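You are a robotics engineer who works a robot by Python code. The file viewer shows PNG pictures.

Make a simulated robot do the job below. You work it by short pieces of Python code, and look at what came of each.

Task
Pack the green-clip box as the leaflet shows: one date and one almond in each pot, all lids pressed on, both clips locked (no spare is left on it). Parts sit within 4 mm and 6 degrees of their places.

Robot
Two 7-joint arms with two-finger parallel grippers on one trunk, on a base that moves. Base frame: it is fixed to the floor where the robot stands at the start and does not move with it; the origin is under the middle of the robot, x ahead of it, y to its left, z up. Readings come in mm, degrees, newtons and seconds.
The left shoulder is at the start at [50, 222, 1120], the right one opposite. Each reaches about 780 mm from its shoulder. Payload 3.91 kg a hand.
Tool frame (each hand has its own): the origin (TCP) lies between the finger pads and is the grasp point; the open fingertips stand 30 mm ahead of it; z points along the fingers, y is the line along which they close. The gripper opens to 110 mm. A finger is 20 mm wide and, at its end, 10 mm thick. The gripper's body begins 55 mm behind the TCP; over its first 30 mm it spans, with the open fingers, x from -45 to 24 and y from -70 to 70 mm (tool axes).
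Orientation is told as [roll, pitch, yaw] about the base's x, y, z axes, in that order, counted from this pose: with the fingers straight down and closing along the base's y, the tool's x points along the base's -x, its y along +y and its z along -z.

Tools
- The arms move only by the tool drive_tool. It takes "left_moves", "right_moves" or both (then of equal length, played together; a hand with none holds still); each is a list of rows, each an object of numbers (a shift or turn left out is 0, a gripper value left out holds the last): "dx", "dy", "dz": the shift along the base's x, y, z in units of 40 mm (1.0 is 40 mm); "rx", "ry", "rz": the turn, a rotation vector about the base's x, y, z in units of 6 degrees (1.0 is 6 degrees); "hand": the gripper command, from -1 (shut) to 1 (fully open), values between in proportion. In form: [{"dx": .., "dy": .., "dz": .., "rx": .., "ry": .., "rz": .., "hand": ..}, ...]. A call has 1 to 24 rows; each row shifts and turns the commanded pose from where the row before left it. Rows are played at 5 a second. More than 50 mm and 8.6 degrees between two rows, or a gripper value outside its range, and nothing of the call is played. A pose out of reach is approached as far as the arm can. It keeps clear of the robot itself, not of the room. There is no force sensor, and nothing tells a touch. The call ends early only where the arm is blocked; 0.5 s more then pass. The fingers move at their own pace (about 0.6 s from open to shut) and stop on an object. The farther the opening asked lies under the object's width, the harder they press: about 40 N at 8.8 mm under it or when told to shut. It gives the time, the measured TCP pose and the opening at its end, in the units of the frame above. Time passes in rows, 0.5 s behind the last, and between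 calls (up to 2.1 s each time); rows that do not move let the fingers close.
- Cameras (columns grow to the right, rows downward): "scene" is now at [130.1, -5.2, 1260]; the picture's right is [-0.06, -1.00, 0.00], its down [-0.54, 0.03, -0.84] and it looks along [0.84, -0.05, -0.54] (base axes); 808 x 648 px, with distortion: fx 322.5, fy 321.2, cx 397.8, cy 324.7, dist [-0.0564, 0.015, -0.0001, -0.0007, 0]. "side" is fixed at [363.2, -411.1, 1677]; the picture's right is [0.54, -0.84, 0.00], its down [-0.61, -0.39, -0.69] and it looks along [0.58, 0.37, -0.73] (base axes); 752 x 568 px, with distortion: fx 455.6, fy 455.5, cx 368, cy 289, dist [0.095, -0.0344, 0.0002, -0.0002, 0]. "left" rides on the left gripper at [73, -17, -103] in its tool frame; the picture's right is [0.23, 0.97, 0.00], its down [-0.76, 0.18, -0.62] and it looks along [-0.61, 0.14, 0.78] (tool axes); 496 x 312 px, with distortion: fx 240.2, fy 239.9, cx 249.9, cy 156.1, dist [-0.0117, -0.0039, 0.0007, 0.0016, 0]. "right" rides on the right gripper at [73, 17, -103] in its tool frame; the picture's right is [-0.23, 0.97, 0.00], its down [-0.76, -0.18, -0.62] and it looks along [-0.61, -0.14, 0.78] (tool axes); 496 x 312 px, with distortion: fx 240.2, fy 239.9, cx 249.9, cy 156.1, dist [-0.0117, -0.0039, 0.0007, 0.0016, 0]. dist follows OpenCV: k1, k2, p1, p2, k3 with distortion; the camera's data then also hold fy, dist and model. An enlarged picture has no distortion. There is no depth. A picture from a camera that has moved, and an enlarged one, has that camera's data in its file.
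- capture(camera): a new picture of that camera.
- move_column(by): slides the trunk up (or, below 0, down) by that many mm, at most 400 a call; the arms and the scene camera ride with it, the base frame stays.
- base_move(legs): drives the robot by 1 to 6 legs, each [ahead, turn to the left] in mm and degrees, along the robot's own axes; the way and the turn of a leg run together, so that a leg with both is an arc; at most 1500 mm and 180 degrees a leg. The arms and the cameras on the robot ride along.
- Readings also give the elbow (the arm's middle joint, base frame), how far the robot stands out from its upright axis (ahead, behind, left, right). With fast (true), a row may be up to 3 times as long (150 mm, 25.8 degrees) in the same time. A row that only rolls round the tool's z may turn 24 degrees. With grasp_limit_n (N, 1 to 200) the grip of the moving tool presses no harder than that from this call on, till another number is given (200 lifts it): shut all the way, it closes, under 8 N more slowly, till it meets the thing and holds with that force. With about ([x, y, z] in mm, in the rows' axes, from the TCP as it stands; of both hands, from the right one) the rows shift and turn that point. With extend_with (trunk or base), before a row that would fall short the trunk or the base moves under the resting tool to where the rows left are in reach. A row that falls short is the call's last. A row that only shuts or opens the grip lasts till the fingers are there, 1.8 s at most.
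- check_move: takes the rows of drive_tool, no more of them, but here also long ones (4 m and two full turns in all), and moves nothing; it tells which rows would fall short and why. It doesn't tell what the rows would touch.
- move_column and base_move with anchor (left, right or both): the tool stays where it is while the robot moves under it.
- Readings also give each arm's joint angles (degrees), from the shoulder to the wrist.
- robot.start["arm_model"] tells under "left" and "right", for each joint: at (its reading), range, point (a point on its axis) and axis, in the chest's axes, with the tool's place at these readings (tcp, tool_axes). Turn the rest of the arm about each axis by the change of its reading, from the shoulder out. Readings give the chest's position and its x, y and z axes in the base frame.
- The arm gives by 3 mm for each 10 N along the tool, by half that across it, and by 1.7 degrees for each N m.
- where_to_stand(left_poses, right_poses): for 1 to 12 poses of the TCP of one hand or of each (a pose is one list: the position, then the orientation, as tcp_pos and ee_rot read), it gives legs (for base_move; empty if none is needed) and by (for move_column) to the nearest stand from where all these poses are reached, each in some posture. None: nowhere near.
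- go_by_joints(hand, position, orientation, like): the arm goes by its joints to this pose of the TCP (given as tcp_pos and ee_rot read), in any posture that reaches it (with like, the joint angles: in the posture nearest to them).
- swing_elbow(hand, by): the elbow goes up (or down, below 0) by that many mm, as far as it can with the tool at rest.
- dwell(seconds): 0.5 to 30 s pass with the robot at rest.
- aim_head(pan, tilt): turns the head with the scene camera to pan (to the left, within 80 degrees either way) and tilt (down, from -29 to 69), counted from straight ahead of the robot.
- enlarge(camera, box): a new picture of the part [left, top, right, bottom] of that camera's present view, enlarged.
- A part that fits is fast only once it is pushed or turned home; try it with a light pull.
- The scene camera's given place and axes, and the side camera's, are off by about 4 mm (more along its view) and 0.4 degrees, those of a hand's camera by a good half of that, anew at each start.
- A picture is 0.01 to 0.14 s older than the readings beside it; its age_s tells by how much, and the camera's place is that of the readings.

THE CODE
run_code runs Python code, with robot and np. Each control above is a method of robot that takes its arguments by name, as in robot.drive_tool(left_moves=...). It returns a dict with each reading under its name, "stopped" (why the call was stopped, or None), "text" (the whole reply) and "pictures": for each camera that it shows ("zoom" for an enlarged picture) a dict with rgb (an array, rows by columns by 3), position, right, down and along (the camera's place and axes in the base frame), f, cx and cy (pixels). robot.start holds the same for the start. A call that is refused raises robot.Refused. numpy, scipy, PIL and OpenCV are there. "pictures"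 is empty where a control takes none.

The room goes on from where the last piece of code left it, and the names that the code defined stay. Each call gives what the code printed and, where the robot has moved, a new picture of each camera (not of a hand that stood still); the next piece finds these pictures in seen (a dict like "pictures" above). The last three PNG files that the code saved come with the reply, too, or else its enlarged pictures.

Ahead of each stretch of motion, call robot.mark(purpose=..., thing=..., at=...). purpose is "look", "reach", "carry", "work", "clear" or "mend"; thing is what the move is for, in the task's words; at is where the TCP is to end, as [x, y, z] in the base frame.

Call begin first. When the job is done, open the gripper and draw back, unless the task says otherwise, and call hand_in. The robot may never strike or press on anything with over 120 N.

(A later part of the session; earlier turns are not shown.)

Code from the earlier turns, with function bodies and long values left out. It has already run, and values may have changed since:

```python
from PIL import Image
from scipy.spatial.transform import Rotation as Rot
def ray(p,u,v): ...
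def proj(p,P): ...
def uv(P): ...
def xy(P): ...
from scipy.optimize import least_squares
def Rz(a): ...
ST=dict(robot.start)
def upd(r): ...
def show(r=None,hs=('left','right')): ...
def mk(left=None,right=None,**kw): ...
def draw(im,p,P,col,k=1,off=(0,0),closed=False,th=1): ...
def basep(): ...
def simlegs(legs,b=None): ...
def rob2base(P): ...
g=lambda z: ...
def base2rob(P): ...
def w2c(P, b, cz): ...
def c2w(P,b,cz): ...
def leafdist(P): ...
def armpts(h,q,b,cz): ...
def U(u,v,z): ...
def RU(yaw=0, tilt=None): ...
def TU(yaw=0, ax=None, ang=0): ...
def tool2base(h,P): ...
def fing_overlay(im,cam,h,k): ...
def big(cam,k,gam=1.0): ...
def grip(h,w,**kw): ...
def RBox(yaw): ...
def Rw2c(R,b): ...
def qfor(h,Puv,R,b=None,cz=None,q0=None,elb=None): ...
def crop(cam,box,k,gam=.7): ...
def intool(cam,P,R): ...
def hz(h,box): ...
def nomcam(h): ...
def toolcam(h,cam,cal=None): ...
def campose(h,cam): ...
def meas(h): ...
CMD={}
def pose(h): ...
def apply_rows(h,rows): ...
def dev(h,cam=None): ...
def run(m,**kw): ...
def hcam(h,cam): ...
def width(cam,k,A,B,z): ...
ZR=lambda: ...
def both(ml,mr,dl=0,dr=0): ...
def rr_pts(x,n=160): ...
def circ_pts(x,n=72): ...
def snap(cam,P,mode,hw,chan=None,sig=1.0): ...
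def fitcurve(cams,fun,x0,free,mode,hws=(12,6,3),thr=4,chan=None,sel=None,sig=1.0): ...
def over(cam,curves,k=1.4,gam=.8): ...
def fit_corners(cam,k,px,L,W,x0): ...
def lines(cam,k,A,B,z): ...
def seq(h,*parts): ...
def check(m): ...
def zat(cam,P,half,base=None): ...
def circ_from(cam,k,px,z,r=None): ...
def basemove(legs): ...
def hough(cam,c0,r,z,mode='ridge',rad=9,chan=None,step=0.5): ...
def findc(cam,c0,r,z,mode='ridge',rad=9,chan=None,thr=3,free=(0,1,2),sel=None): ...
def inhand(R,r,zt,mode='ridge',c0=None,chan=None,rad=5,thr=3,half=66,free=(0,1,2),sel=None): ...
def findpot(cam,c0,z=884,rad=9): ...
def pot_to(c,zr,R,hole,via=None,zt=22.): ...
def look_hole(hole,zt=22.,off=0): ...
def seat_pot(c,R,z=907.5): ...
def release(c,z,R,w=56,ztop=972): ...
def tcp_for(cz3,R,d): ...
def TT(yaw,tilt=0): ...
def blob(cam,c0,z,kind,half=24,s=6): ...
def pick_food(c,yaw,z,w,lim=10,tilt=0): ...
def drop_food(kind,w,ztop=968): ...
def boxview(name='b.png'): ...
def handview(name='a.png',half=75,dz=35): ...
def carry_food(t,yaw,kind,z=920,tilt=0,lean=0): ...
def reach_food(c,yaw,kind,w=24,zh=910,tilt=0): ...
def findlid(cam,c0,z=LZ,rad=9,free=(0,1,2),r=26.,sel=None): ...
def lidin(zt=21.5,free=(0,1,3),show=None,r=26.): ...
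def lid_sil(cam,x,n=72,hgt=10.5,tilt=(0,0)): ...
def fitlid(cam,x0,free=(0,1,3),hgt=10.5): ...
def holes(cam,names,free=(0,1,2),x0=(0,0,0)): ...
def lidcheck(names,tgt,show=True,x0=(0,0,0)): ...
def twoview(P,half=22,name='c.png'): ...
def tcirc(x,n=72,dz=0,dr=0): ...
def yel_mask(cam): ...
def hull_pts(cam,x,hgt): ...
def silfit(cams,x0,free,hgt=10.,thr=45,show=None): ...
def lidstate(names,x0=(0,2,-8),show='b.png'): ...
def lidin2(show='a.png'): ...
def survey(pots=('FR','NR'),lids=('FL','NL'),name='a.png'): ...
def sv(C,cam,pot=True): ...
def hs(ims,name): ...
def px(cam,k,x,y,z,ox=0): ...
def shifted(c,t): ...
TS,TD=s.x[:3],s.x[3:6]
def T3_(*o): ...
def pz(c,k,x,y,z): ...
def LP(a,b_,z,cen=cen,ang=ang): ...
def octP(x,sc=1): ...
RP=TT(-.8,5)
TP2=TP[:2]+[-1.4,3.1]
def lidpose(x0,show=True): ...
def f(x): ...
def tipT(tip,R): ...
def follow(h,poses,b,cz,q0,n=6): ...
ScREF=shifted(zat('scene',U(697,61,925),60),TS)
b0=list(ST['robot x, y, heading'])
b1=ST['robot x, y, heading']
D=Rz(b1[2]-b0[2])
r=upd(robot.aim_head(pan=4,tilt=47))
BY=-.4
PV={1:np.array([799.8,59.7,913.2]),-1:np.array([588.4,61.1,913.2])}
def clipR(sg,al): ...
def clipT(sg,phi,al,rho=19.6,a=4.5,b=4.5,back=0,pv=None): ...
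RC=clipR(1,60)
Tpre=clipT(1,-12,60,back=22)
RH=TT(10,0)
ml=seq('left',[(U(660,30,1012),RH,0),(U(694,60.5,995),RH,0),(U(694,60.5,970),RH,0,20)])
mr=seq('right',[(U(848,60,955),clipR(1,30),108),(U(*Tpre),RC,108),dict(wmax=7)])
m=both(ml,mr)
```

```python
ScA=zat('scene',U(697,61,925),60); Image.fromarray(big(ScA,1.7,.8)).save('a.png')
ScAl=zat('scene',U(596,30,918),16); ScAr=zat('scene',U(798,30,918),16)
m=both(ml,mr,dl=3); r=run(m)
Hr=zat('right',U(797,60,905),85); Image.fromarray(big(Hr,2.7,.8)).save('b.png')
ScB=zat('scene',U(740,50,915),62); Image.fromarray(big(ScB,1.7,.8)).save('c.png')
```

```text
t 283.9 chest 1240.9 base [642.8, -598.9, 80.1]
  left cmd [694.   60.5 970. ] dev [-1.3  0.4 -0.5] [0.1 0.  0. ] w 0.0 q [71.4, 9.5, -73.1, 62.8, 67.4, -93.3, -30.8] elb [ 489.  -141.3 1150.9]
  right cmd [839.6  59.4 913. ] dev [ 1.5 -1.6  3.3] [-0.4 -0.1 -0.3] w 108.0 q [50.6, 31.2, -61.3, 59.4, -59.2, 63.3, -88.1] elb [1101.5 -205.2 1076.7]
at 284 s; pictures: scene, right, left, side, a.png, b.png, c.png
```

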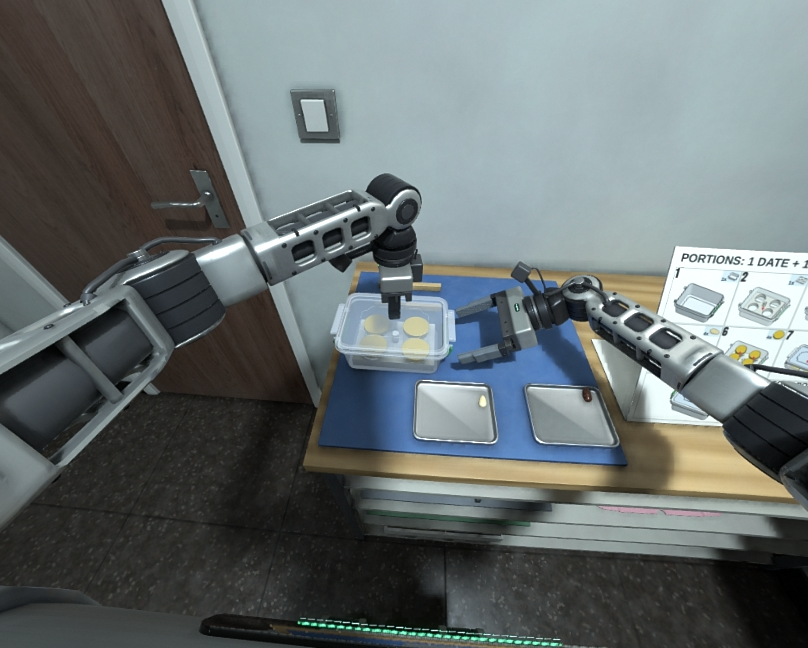

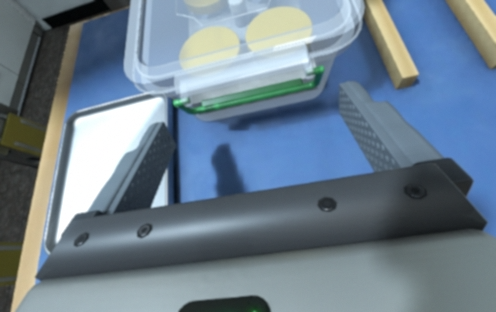

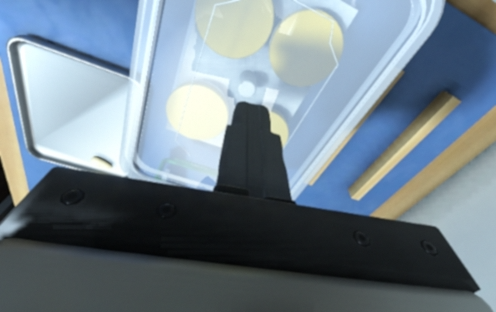

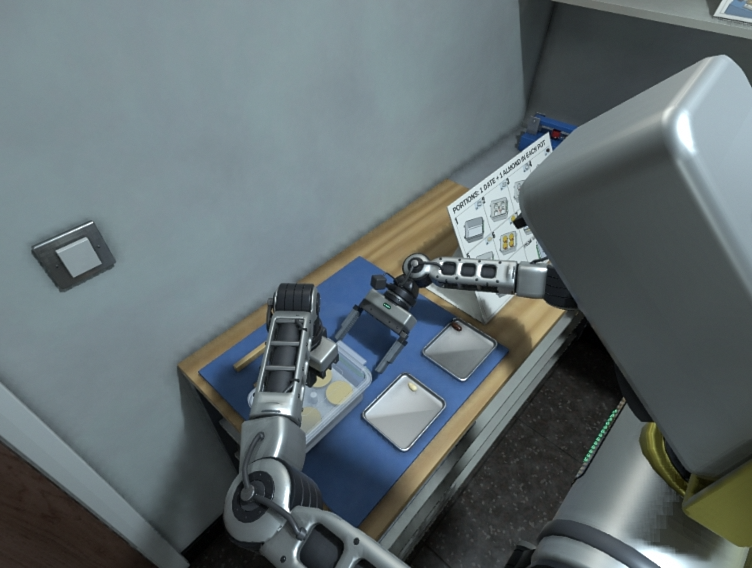

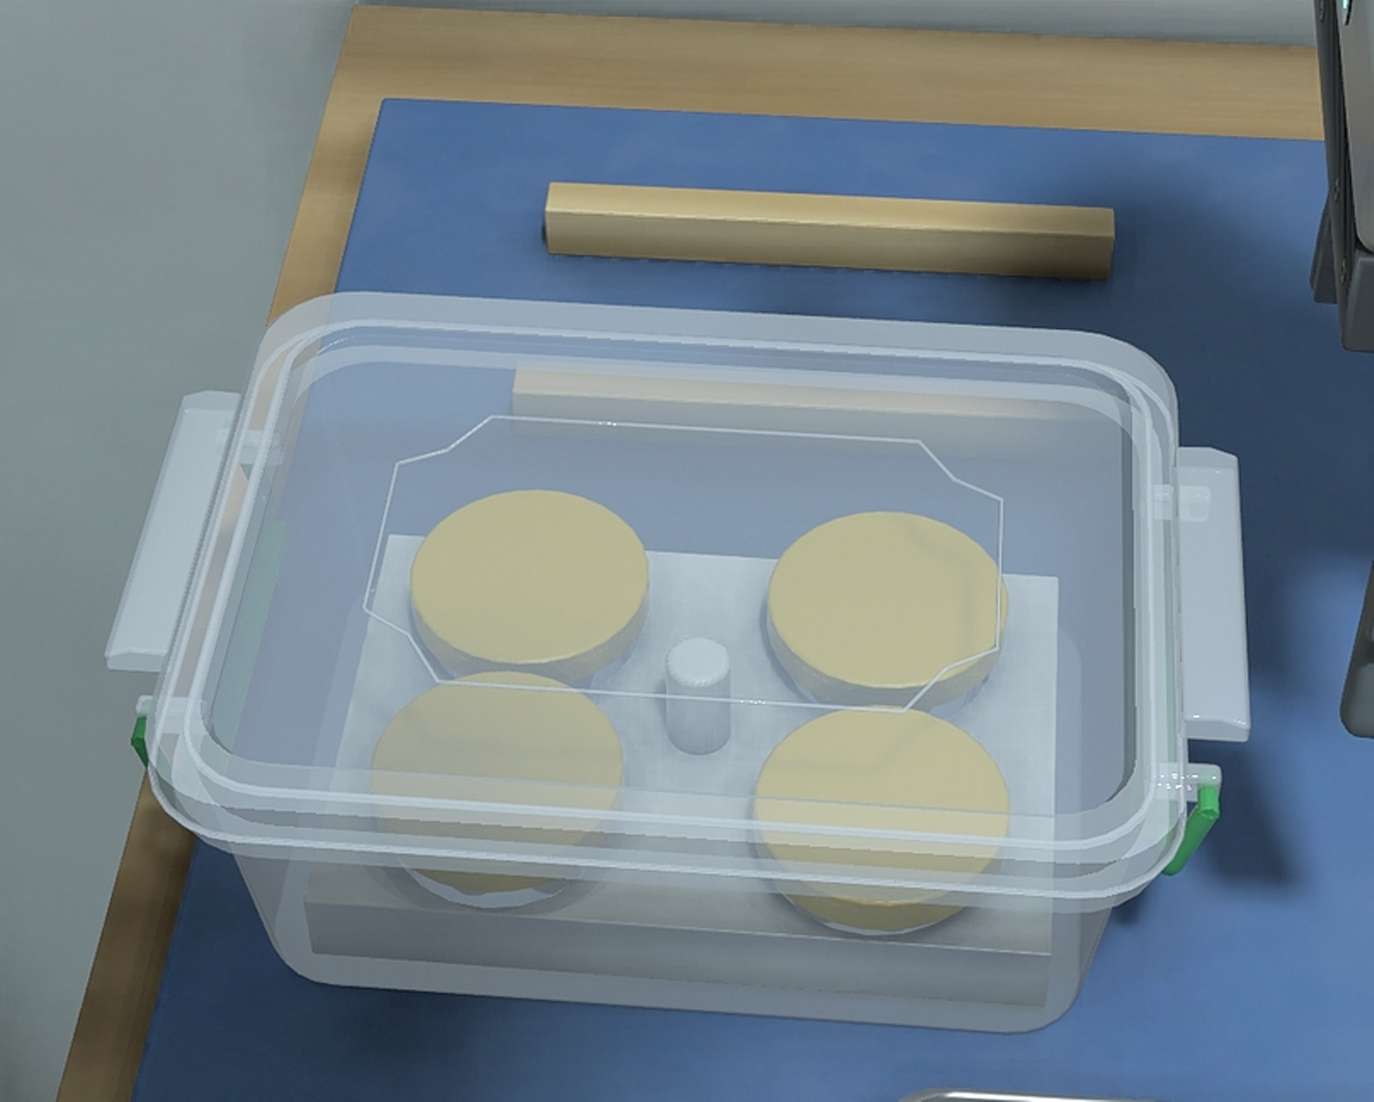

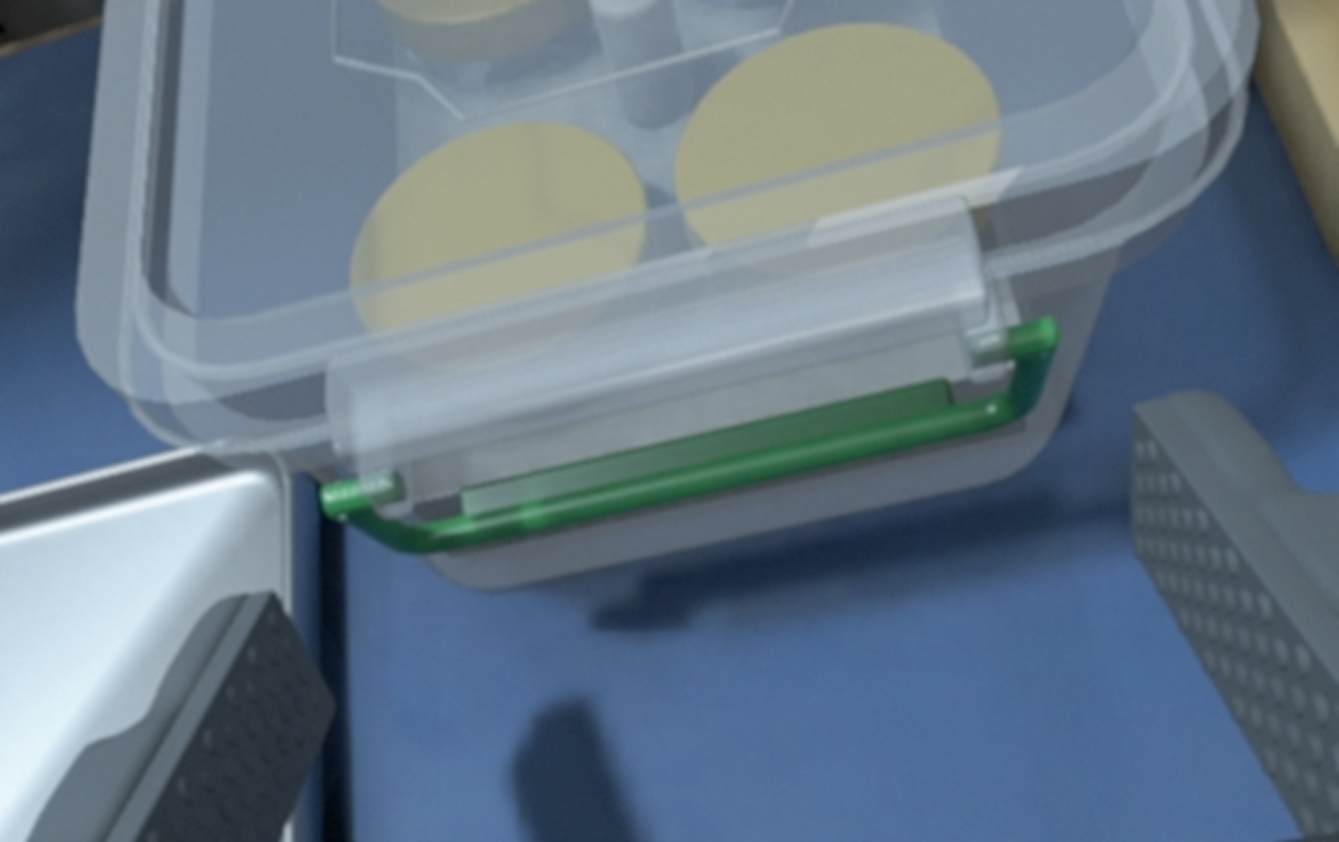

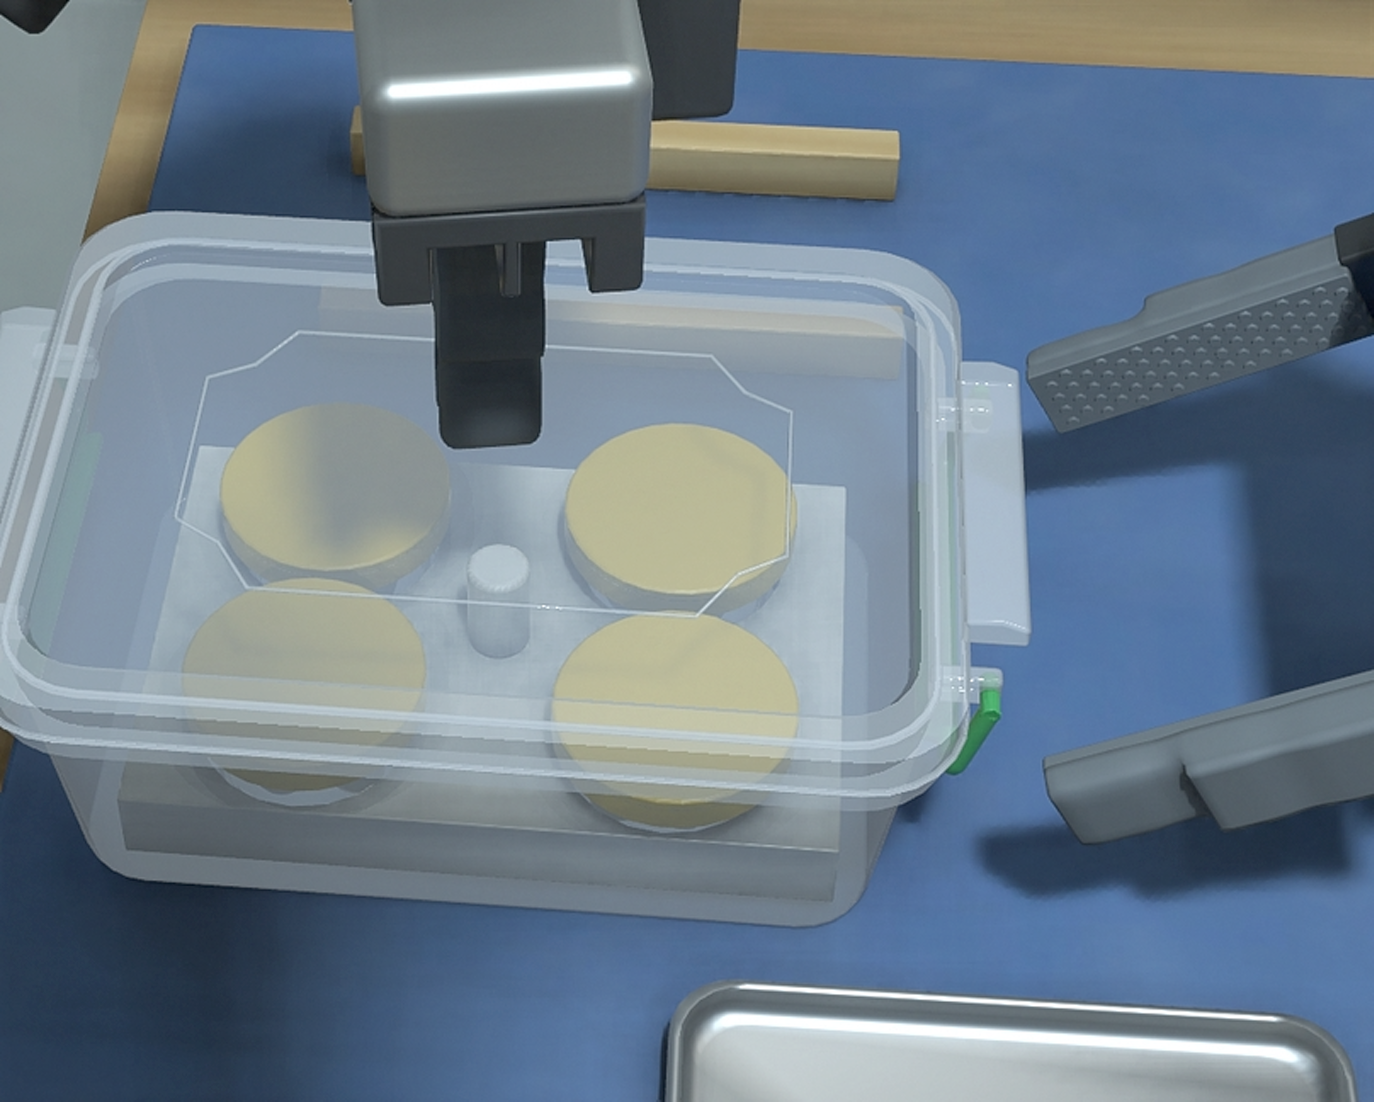

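```python
pr=np.array([(486,417),(912,433),(997,488),(1001,634),(912,696),(449,679),(370,611),(394,467)],float)
pa=np.array([(492,417),(920,441),(1002,499),(998,650),(905,711),(441,682),(364,607),(397,464)],float)
OCT3=np.array([np.r_[pz(ScREF,1.7,*p,927.5),927.5] for p in pr])
ex=[((1212,793),913.2,(1207,813)),((152,745),913.2,(138,737)),((518,188),864,(549,183)),((1077,202),864,(1113,210)),((347,108),851,(384,99))]
P3=np.vstack([OCT3]+[np.r_[pz(ScREF,1.7,*a,z),z] for a,z,_ in ex]); pp=np.vstack([pa]+[b_ for _,_,b_ in ex])
s=least_squares(lambda t:(proj(shifted(ScA,t),xy(P3))-((pp+.5)/1.7-.5)).ravel(),TS); print('TS',TS,'->',s.x,np.abs(s.fun).max()); TS0=TS.copy(); TS=s.x
robot.mark(purpose='work',thing='big lid',at=U(694,60.5,956).tolist())
r=run(seq('left',[(U(694,60.5,960),RH,0,6),(U(693.5,60.8,945.5),RH,0,4),dict(vend=2)]))
Hr2=zat('right',U(797,60,905),85); Image.fromarray(big(Hr2,2.7,.8)).save('b.png')
ScB2=zat('scene',U(740,50,915),62); Image.fromarray(big(ScB2,1.7,.8)).save('c.png')
hs([big(ScAr,1.1,.8),big(zat('scene',U(798,30,918),16),1.1,.8)],'a.png')
```

```text
TS [-2.9 -0.2  1.6] -> [-2.9 -0.7  2.3] 1.4988969893369415
t 285.3 chest 1240.1 base [642.7, -598.9, 80.1]
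  left cmd [693.5  60.8 945.5] dev [ 0.1  0.5 11.7] [ 0.3  0.2 -0. ] w 0.0 q [70.2, 9.1, -73.4, 61.7, 66.4, -91.8, -31.4] elb [ 490.4 -143.2 1145.2]
at 285 s; pictures: scene, left, side, b.png, c.png, a.png
```

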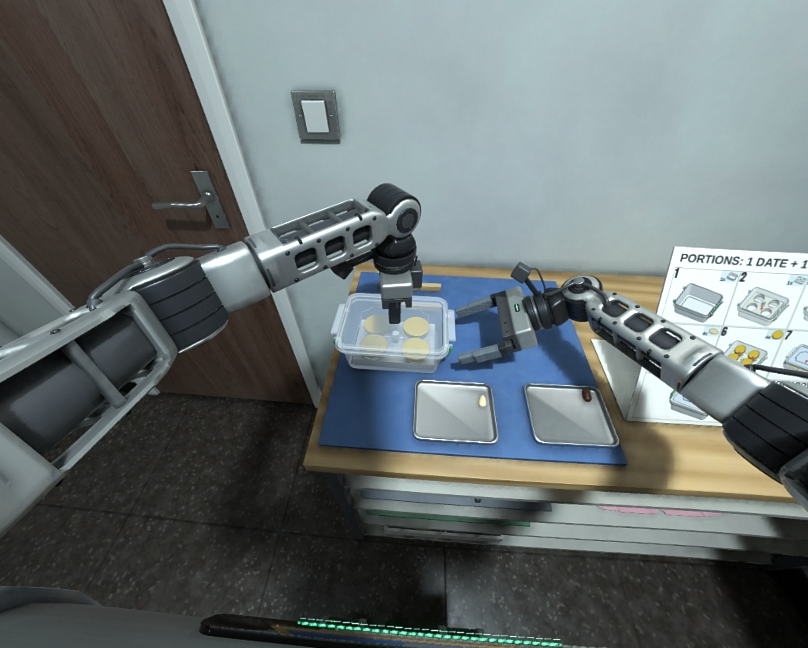

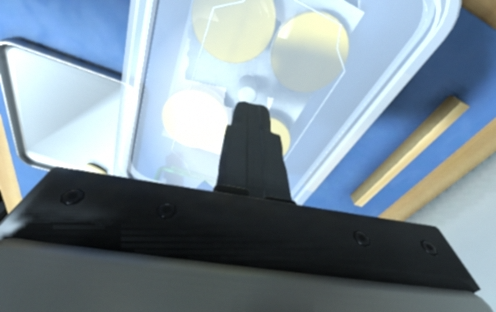

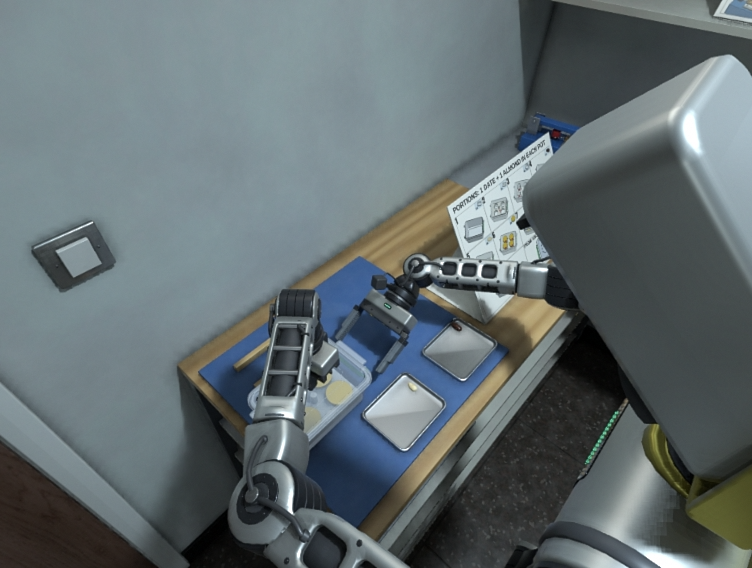

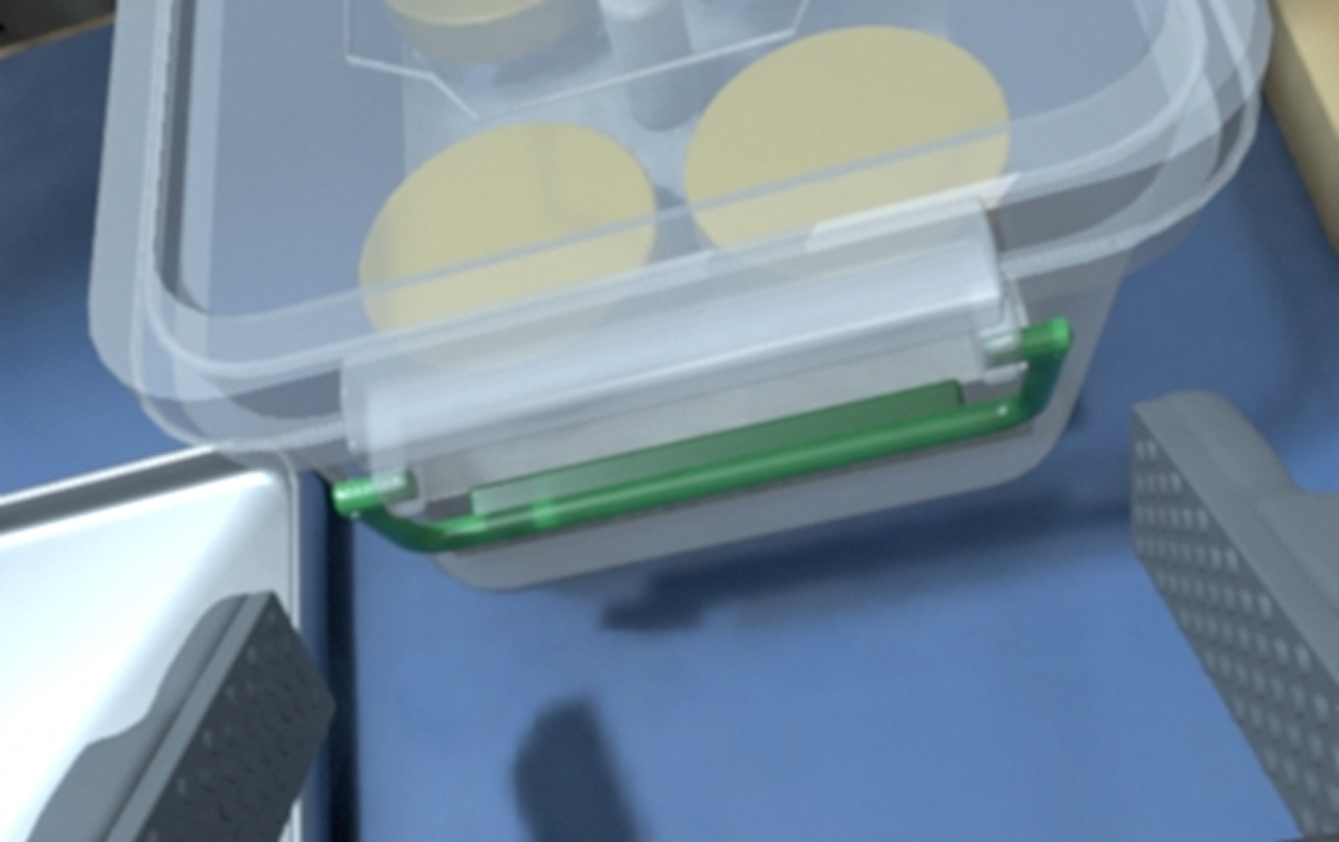

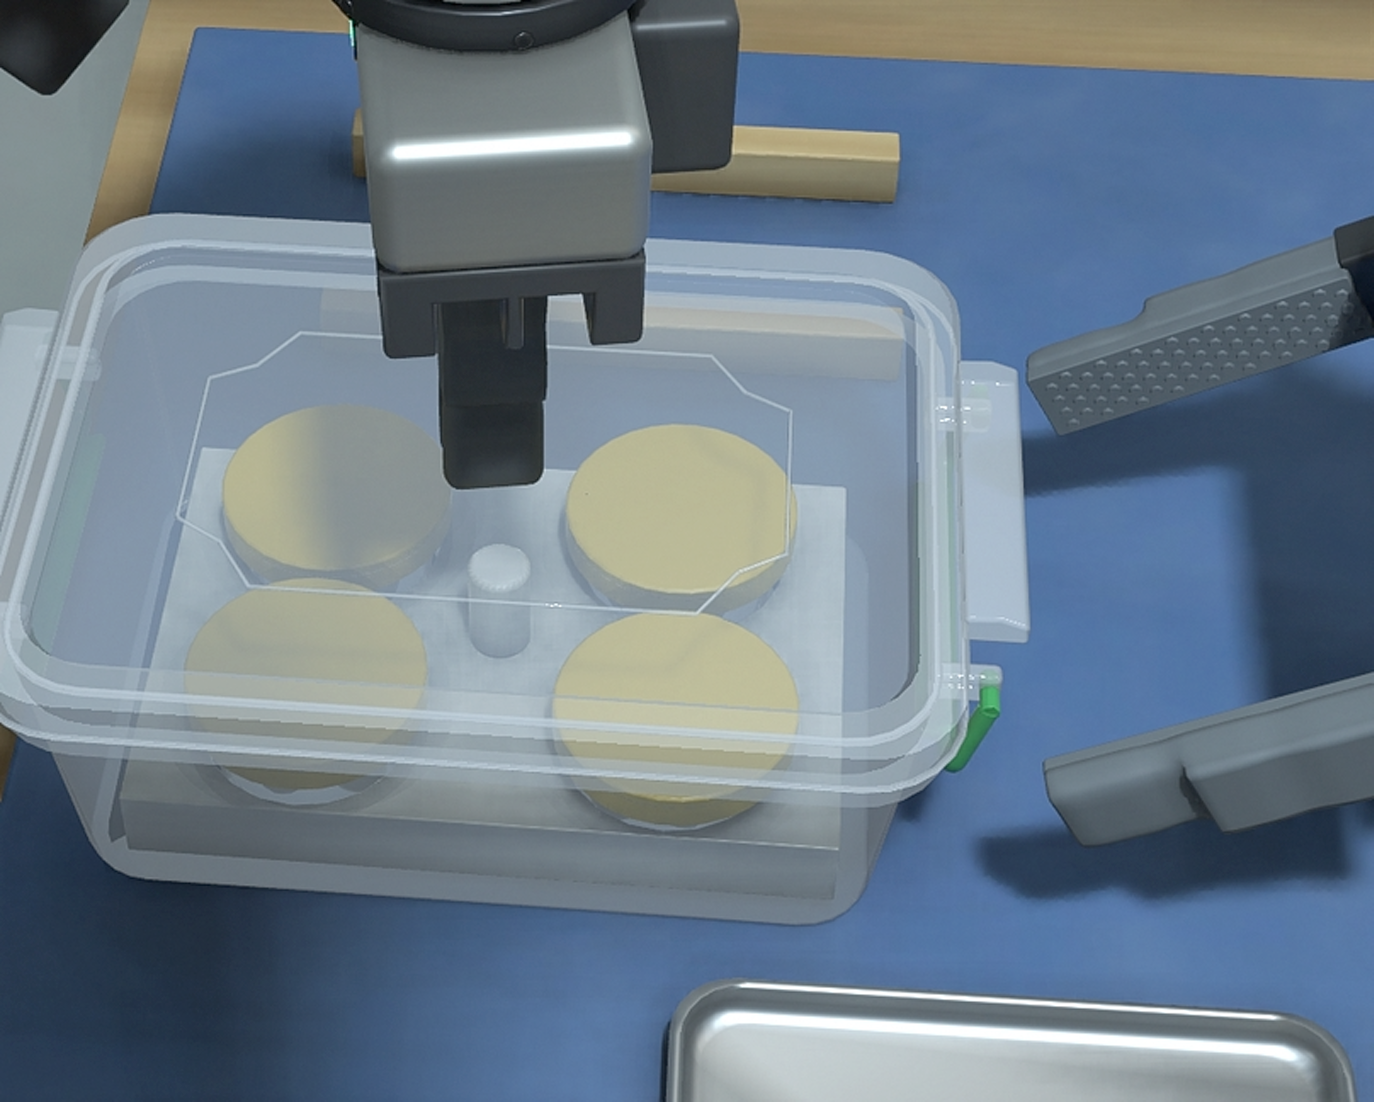

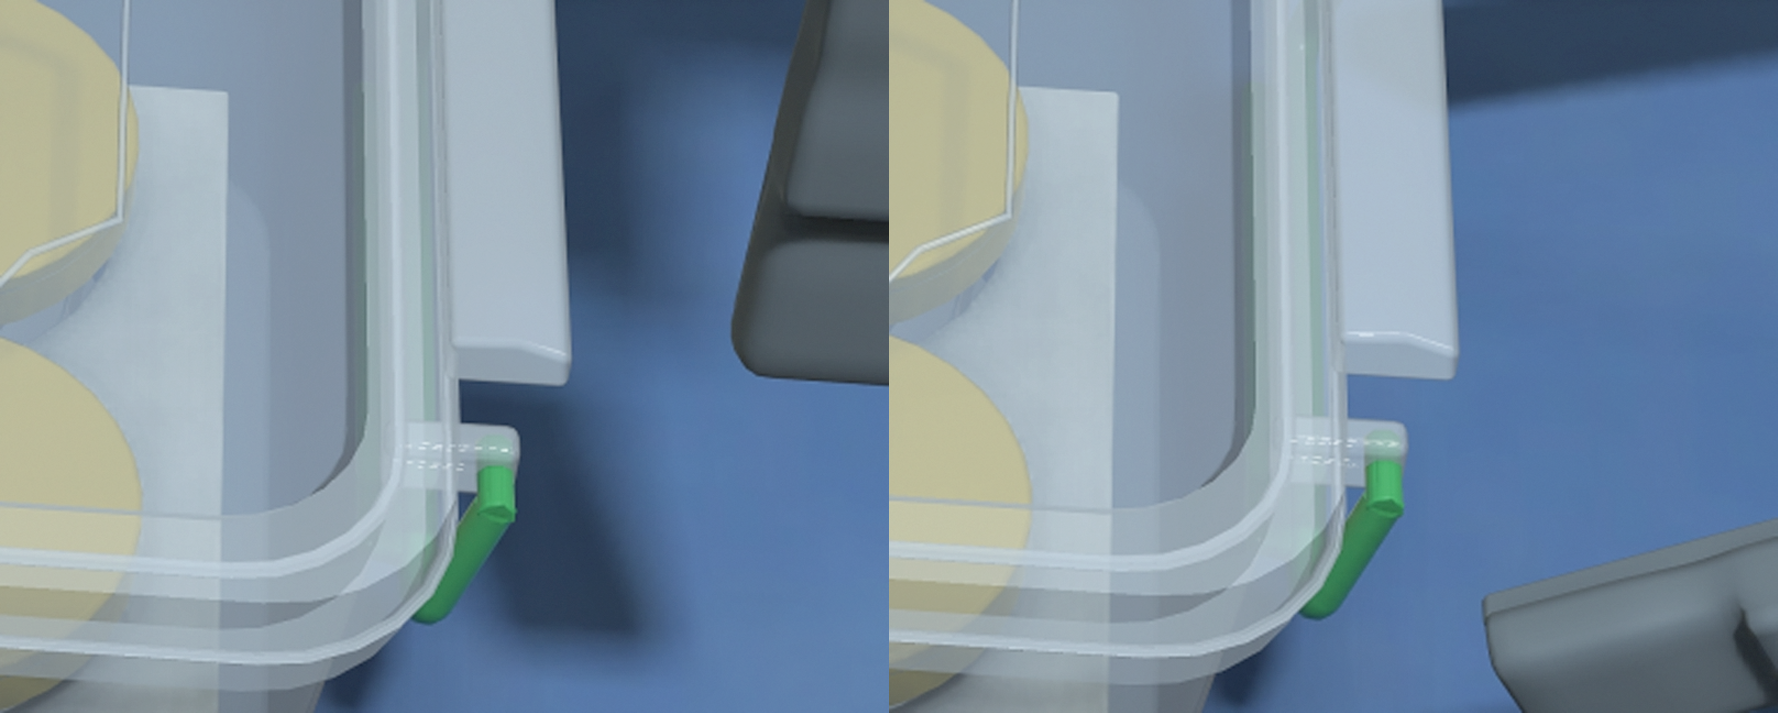

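```python
Sr=shifted(zat('scene',U(798,30,918),16),TS); Sf=shifted(zat('scene',U(808,60,912),30),TS)
Hn_=zat('right',U(797,20,912),26); Hf_=zat('right',U(797,100,912),26)
hs([big(Hn_,1.85,.8),big(Hf_,1.85,.8)],'a.png'); Image.fromarray(big(Sf,1.7,.8)).save('b.png')
print(uv(Hn_['position']),uv(Sf['position']))
```

```text
[ 893.    76.1 1028.2] [ 734.4 -353.2 1361.9]
at 285 s; pictures: a.png, b.png
```

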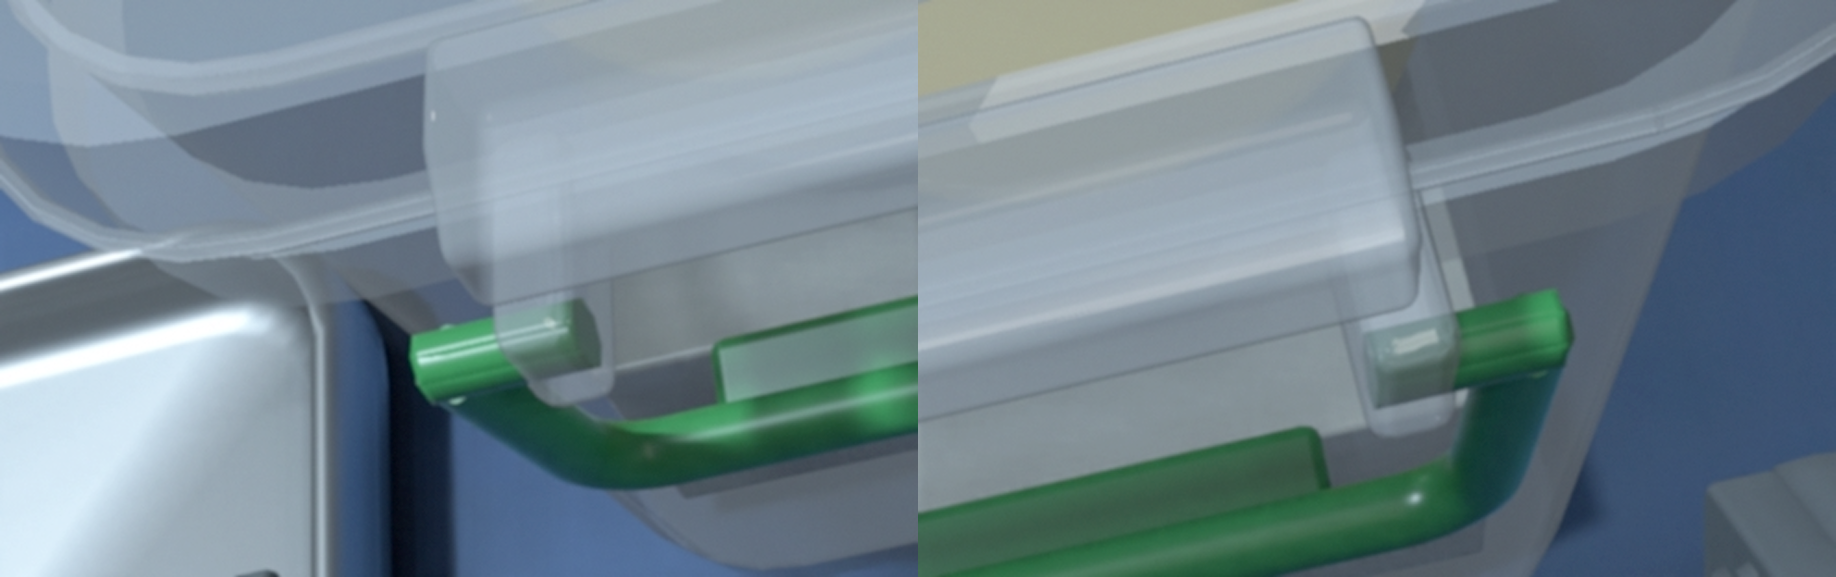

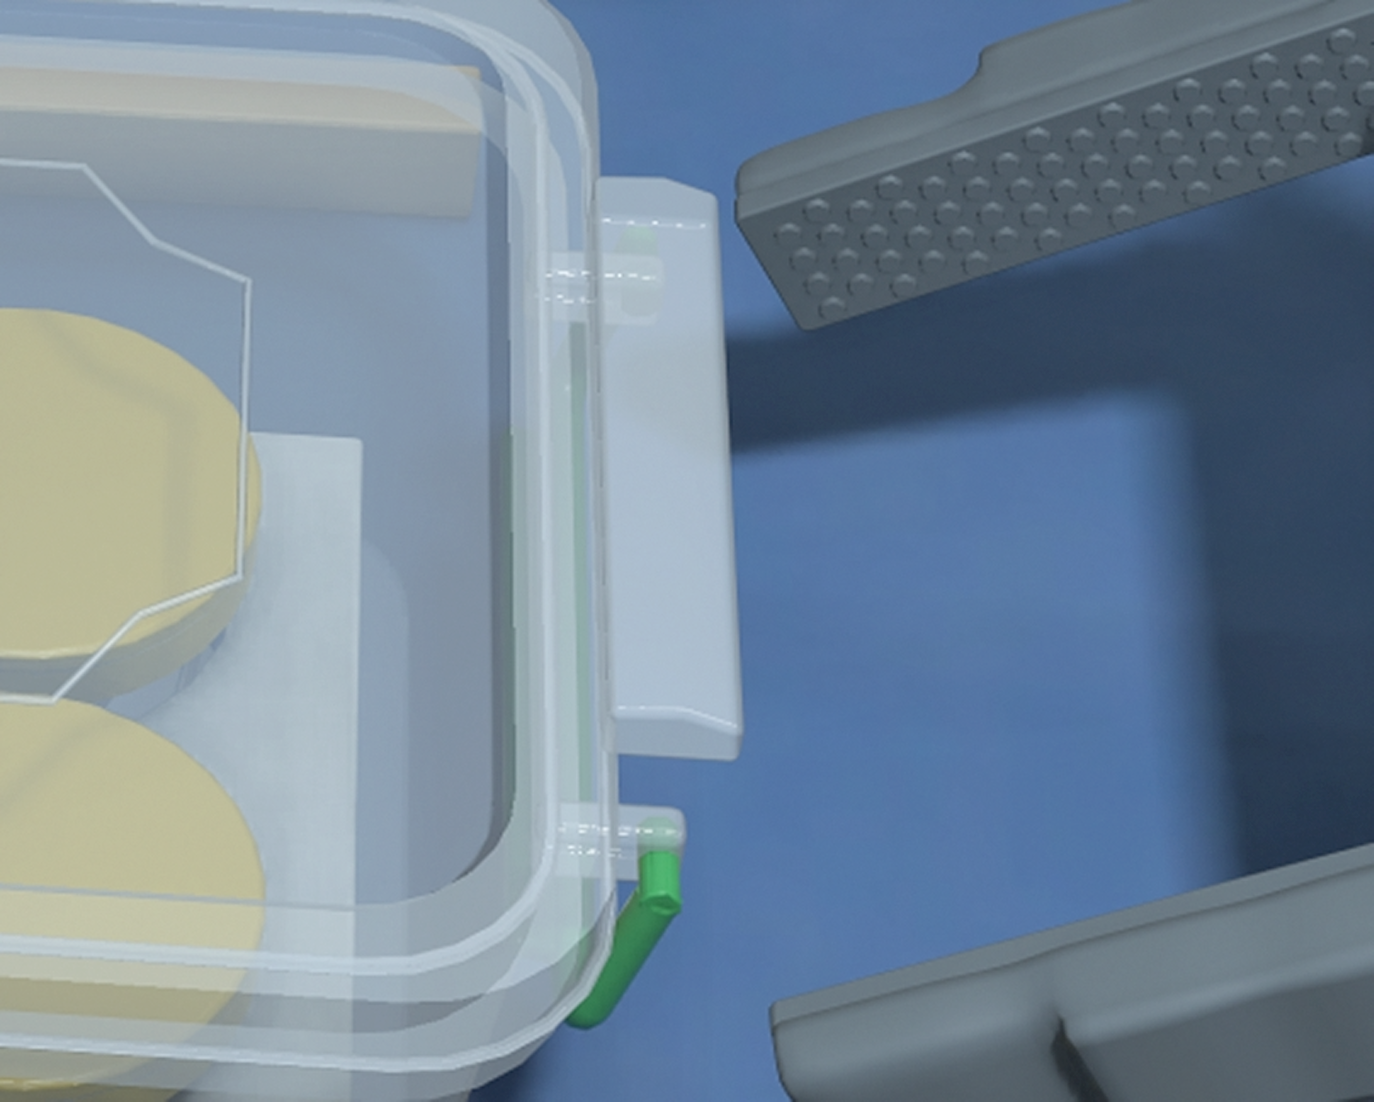

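```python
VV={'n':(Hn_,1.85),'f':(Hf_,1.85),'s':(Sf,1.7),'r':(Hr2,2.7)}
ob={'pinN':[('n',424,368),('s',660,905)],'pinF':[('f',646,327)],'tabNin':[('n',434,47),('s',614,708)],'tabNout':[('n',441,255),('s',740,730)],'tabNbot':[('n',484,303),('s',737,758)],
 'tabFin':[('f',446,17),('s',600,179)],'tabFout':[('f',499,245),('s',716,197)],'bendN':[('n',590,450),('s',587,1005)],'octN':[('r',477,119),('s',240,578)],'octF':[('r',793,34),('s',249,281)],
 'fingFup':[('r',1134,410),('s',737,215)],'fingFlo':[('r',1135,548),('s',805,330)],'fingNup':[('r',272,593),('s',773,1006)]}
nm=list(ob); Pc,Rc=pose('right'); w=ST['right_grip_width']/2
fing={'fingFup':uv(Pc+Rc@[10,w,30]),'fingFlo':uv(Pc+Rc@[-10,w,30]),'fingNup':uv(Pc+Rc@[10,-w,30])}
P0=np.array([[799,14,911],[799,106,911],[795,22,930],[808,22,927],[808,22,923],[795,98,930],[808,98,927],[794,18,888],[758,39,925],[758,81,925]]+list(fing.values()),float)
def f(p):
    P=p[3:].reshape(-1,3); e=[]
    for i,n in enumerate(nm):
        for k,x,y in ob[n]:
            c,kk=VV[k]; c=shifted(c,p[:3]) if k=='s' else c; s=np.linalg.norm(U(*P[i])-c['position'])/c['f']; e+=list((proj(c,U(*P[i]))[0]-((np.array([x,y])+.5)/kk-.5))*s)
        if n in fing: e+=list(.5*(P[i]-fing[n]))
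    e+=[(P[1,2]-P[0,2]),(P[1,0]-P[0,0])-(P[5,0]+P[6,0]-P[2,0]-P[3,0])/2*92/75,.3*(P[1,1]-P[0,1]-92.6)]
    return np.array(e)
s=least_squares(f,np.r_[0,0,0,P0.ravel()]); print('head shift',s.x[:3].round(1),'rms',np.sqrt((s.fun**2).mean()).round(2))
PP=dict(zip(nm,s.x[3:].reshape(-1,3)))
for n,p in PP.items(): print(n,p.round(1),(p-fing[n]).round(1) if n in fing else (p-(PP['pinN']+PP['pinF'])/2).round(1))
pv=(PP['pinN']+PP['pinF'])/2; print('pivot',pv)
# bar centre line in the hand picture: which angle/radius
for ph in(-10,-12,-14):
    o,d=ray(Hr2,(725+.5)/2.7-.5,(470+.5)/2.7-.5); o=uv(o); d=uv(d)
    A=np.array([[d[0],-np.sin(np.radians(ph))],[d[2],np.cos(np.radians(ph))]]); t=np.linalg.solve(A,[pv[0]-o[0],pv[2]-o[2]]); print(ph,'radius',t[1].round(1))
```

```text
head shift [-2.   0.  -3.4] rms 0.16
pinN [798.1  15.4 908. ] [ -0.3 -47.    0. ]
pinF [798.6 109.3 908. ] [ 0.3 47.  -0. ]
tabNin [791.8  25.  925.7] [ -6.6 -37.3  17.7]
tabNout [804.1  24.5 924.3] [  5.7 -37.8  16.3]
tabNbot [804.3  24.8 920. ] [  6.  -37.6  12. ]
tabFin [792.   99.6 925.7] [-6.3 37.3 17.7]
tabFout [804.6  99.6 923.8] [ 6.2 37.3 15.8]
bendN [792.8  17.3 889.2] [ -5.5 -45.  -18.8]
octN [755.2  42.1 922.6] [-43.1 -20.2  14.6]
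octF [755.5  84.1 922.6] [-42.9  21.8  14.6]
fingFup [809.8 114.4 906.6] [ 0.7  0.7 -0.1]
fingFlo [819.2 114.3 889.8] [0.2 0.8 0.5]
fingNup [808.8   4.9 906.5] [ 0.6 -0.8 -0.1]
pivot [798.3  62.3 908. ]
-10 radius 15.9
-12 radius 17.2
-14 radius 18.7
at 285 s; pictures: none, as the robot has not moved
```

```python
PV[1]=pv.copy(); BY=-.3; RC=clipR(1,60); KW=dict(rho=17.,a=4.8,b=4.5); PH0=-16.5
T0=clipT(1,PH0,60,**KW); print(T0)
robot.mark(purpose='reach',thing='right clip',at=U(*T0).tolist())
mr=seq('right',[(U(*clipT(1,PH0,60,back=10,**KW)),RC,104,8),(U(*T0),RC,104,5),dict(vend=2)])
ml=seq('left',[(U(693.7,60.7,951),RH,0,3),dict(vend=2)])
r=run(both(ml,mr))
def clipviews(h='right',sg=1,name='a.png',zc=-8):
    p=PV[sg]; Hh=zat(h,U(p[0],p[1],p[2]+zc),92); S_=shifted(zat('scene',U(p[0]+sg*8,p[1]-25,p[2]),22),TS)
    Image.fromarray(big(Hh,2.7,.8)).save(name); Image.fromarray(big(S_,1.5,.8)).save('b.png'); return Hh,S_
Hh,S_=clipviews()
```

```text
[818.1  62.2 899.6]
t 287.2 chest 1239.8 base [642.8, -598.9, 80.1]
  left cmd [693.7  60.7 951. ] dev [0.1 0.9 6.3] [ 0.1  0.1 -0. ] w 0.0 q [70.3, 9.1, -73.4, 61.8, 66.5, -91.9, -31.4] elb [ 491.6 -141.4 1145.6]
  right cmd [818.1  62.2 899.6] dev [ 1.3 -0.9  2.6] [-0.2 -0.1 -0.2] w 103.7 q [50.5, 27.1, -61.9, 55.6, -60.0, 61.9, -89.4] elb [1084.1 -200.  1074.1]
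at 287 s; pictures: scene, right, side, a.png, b.png
```

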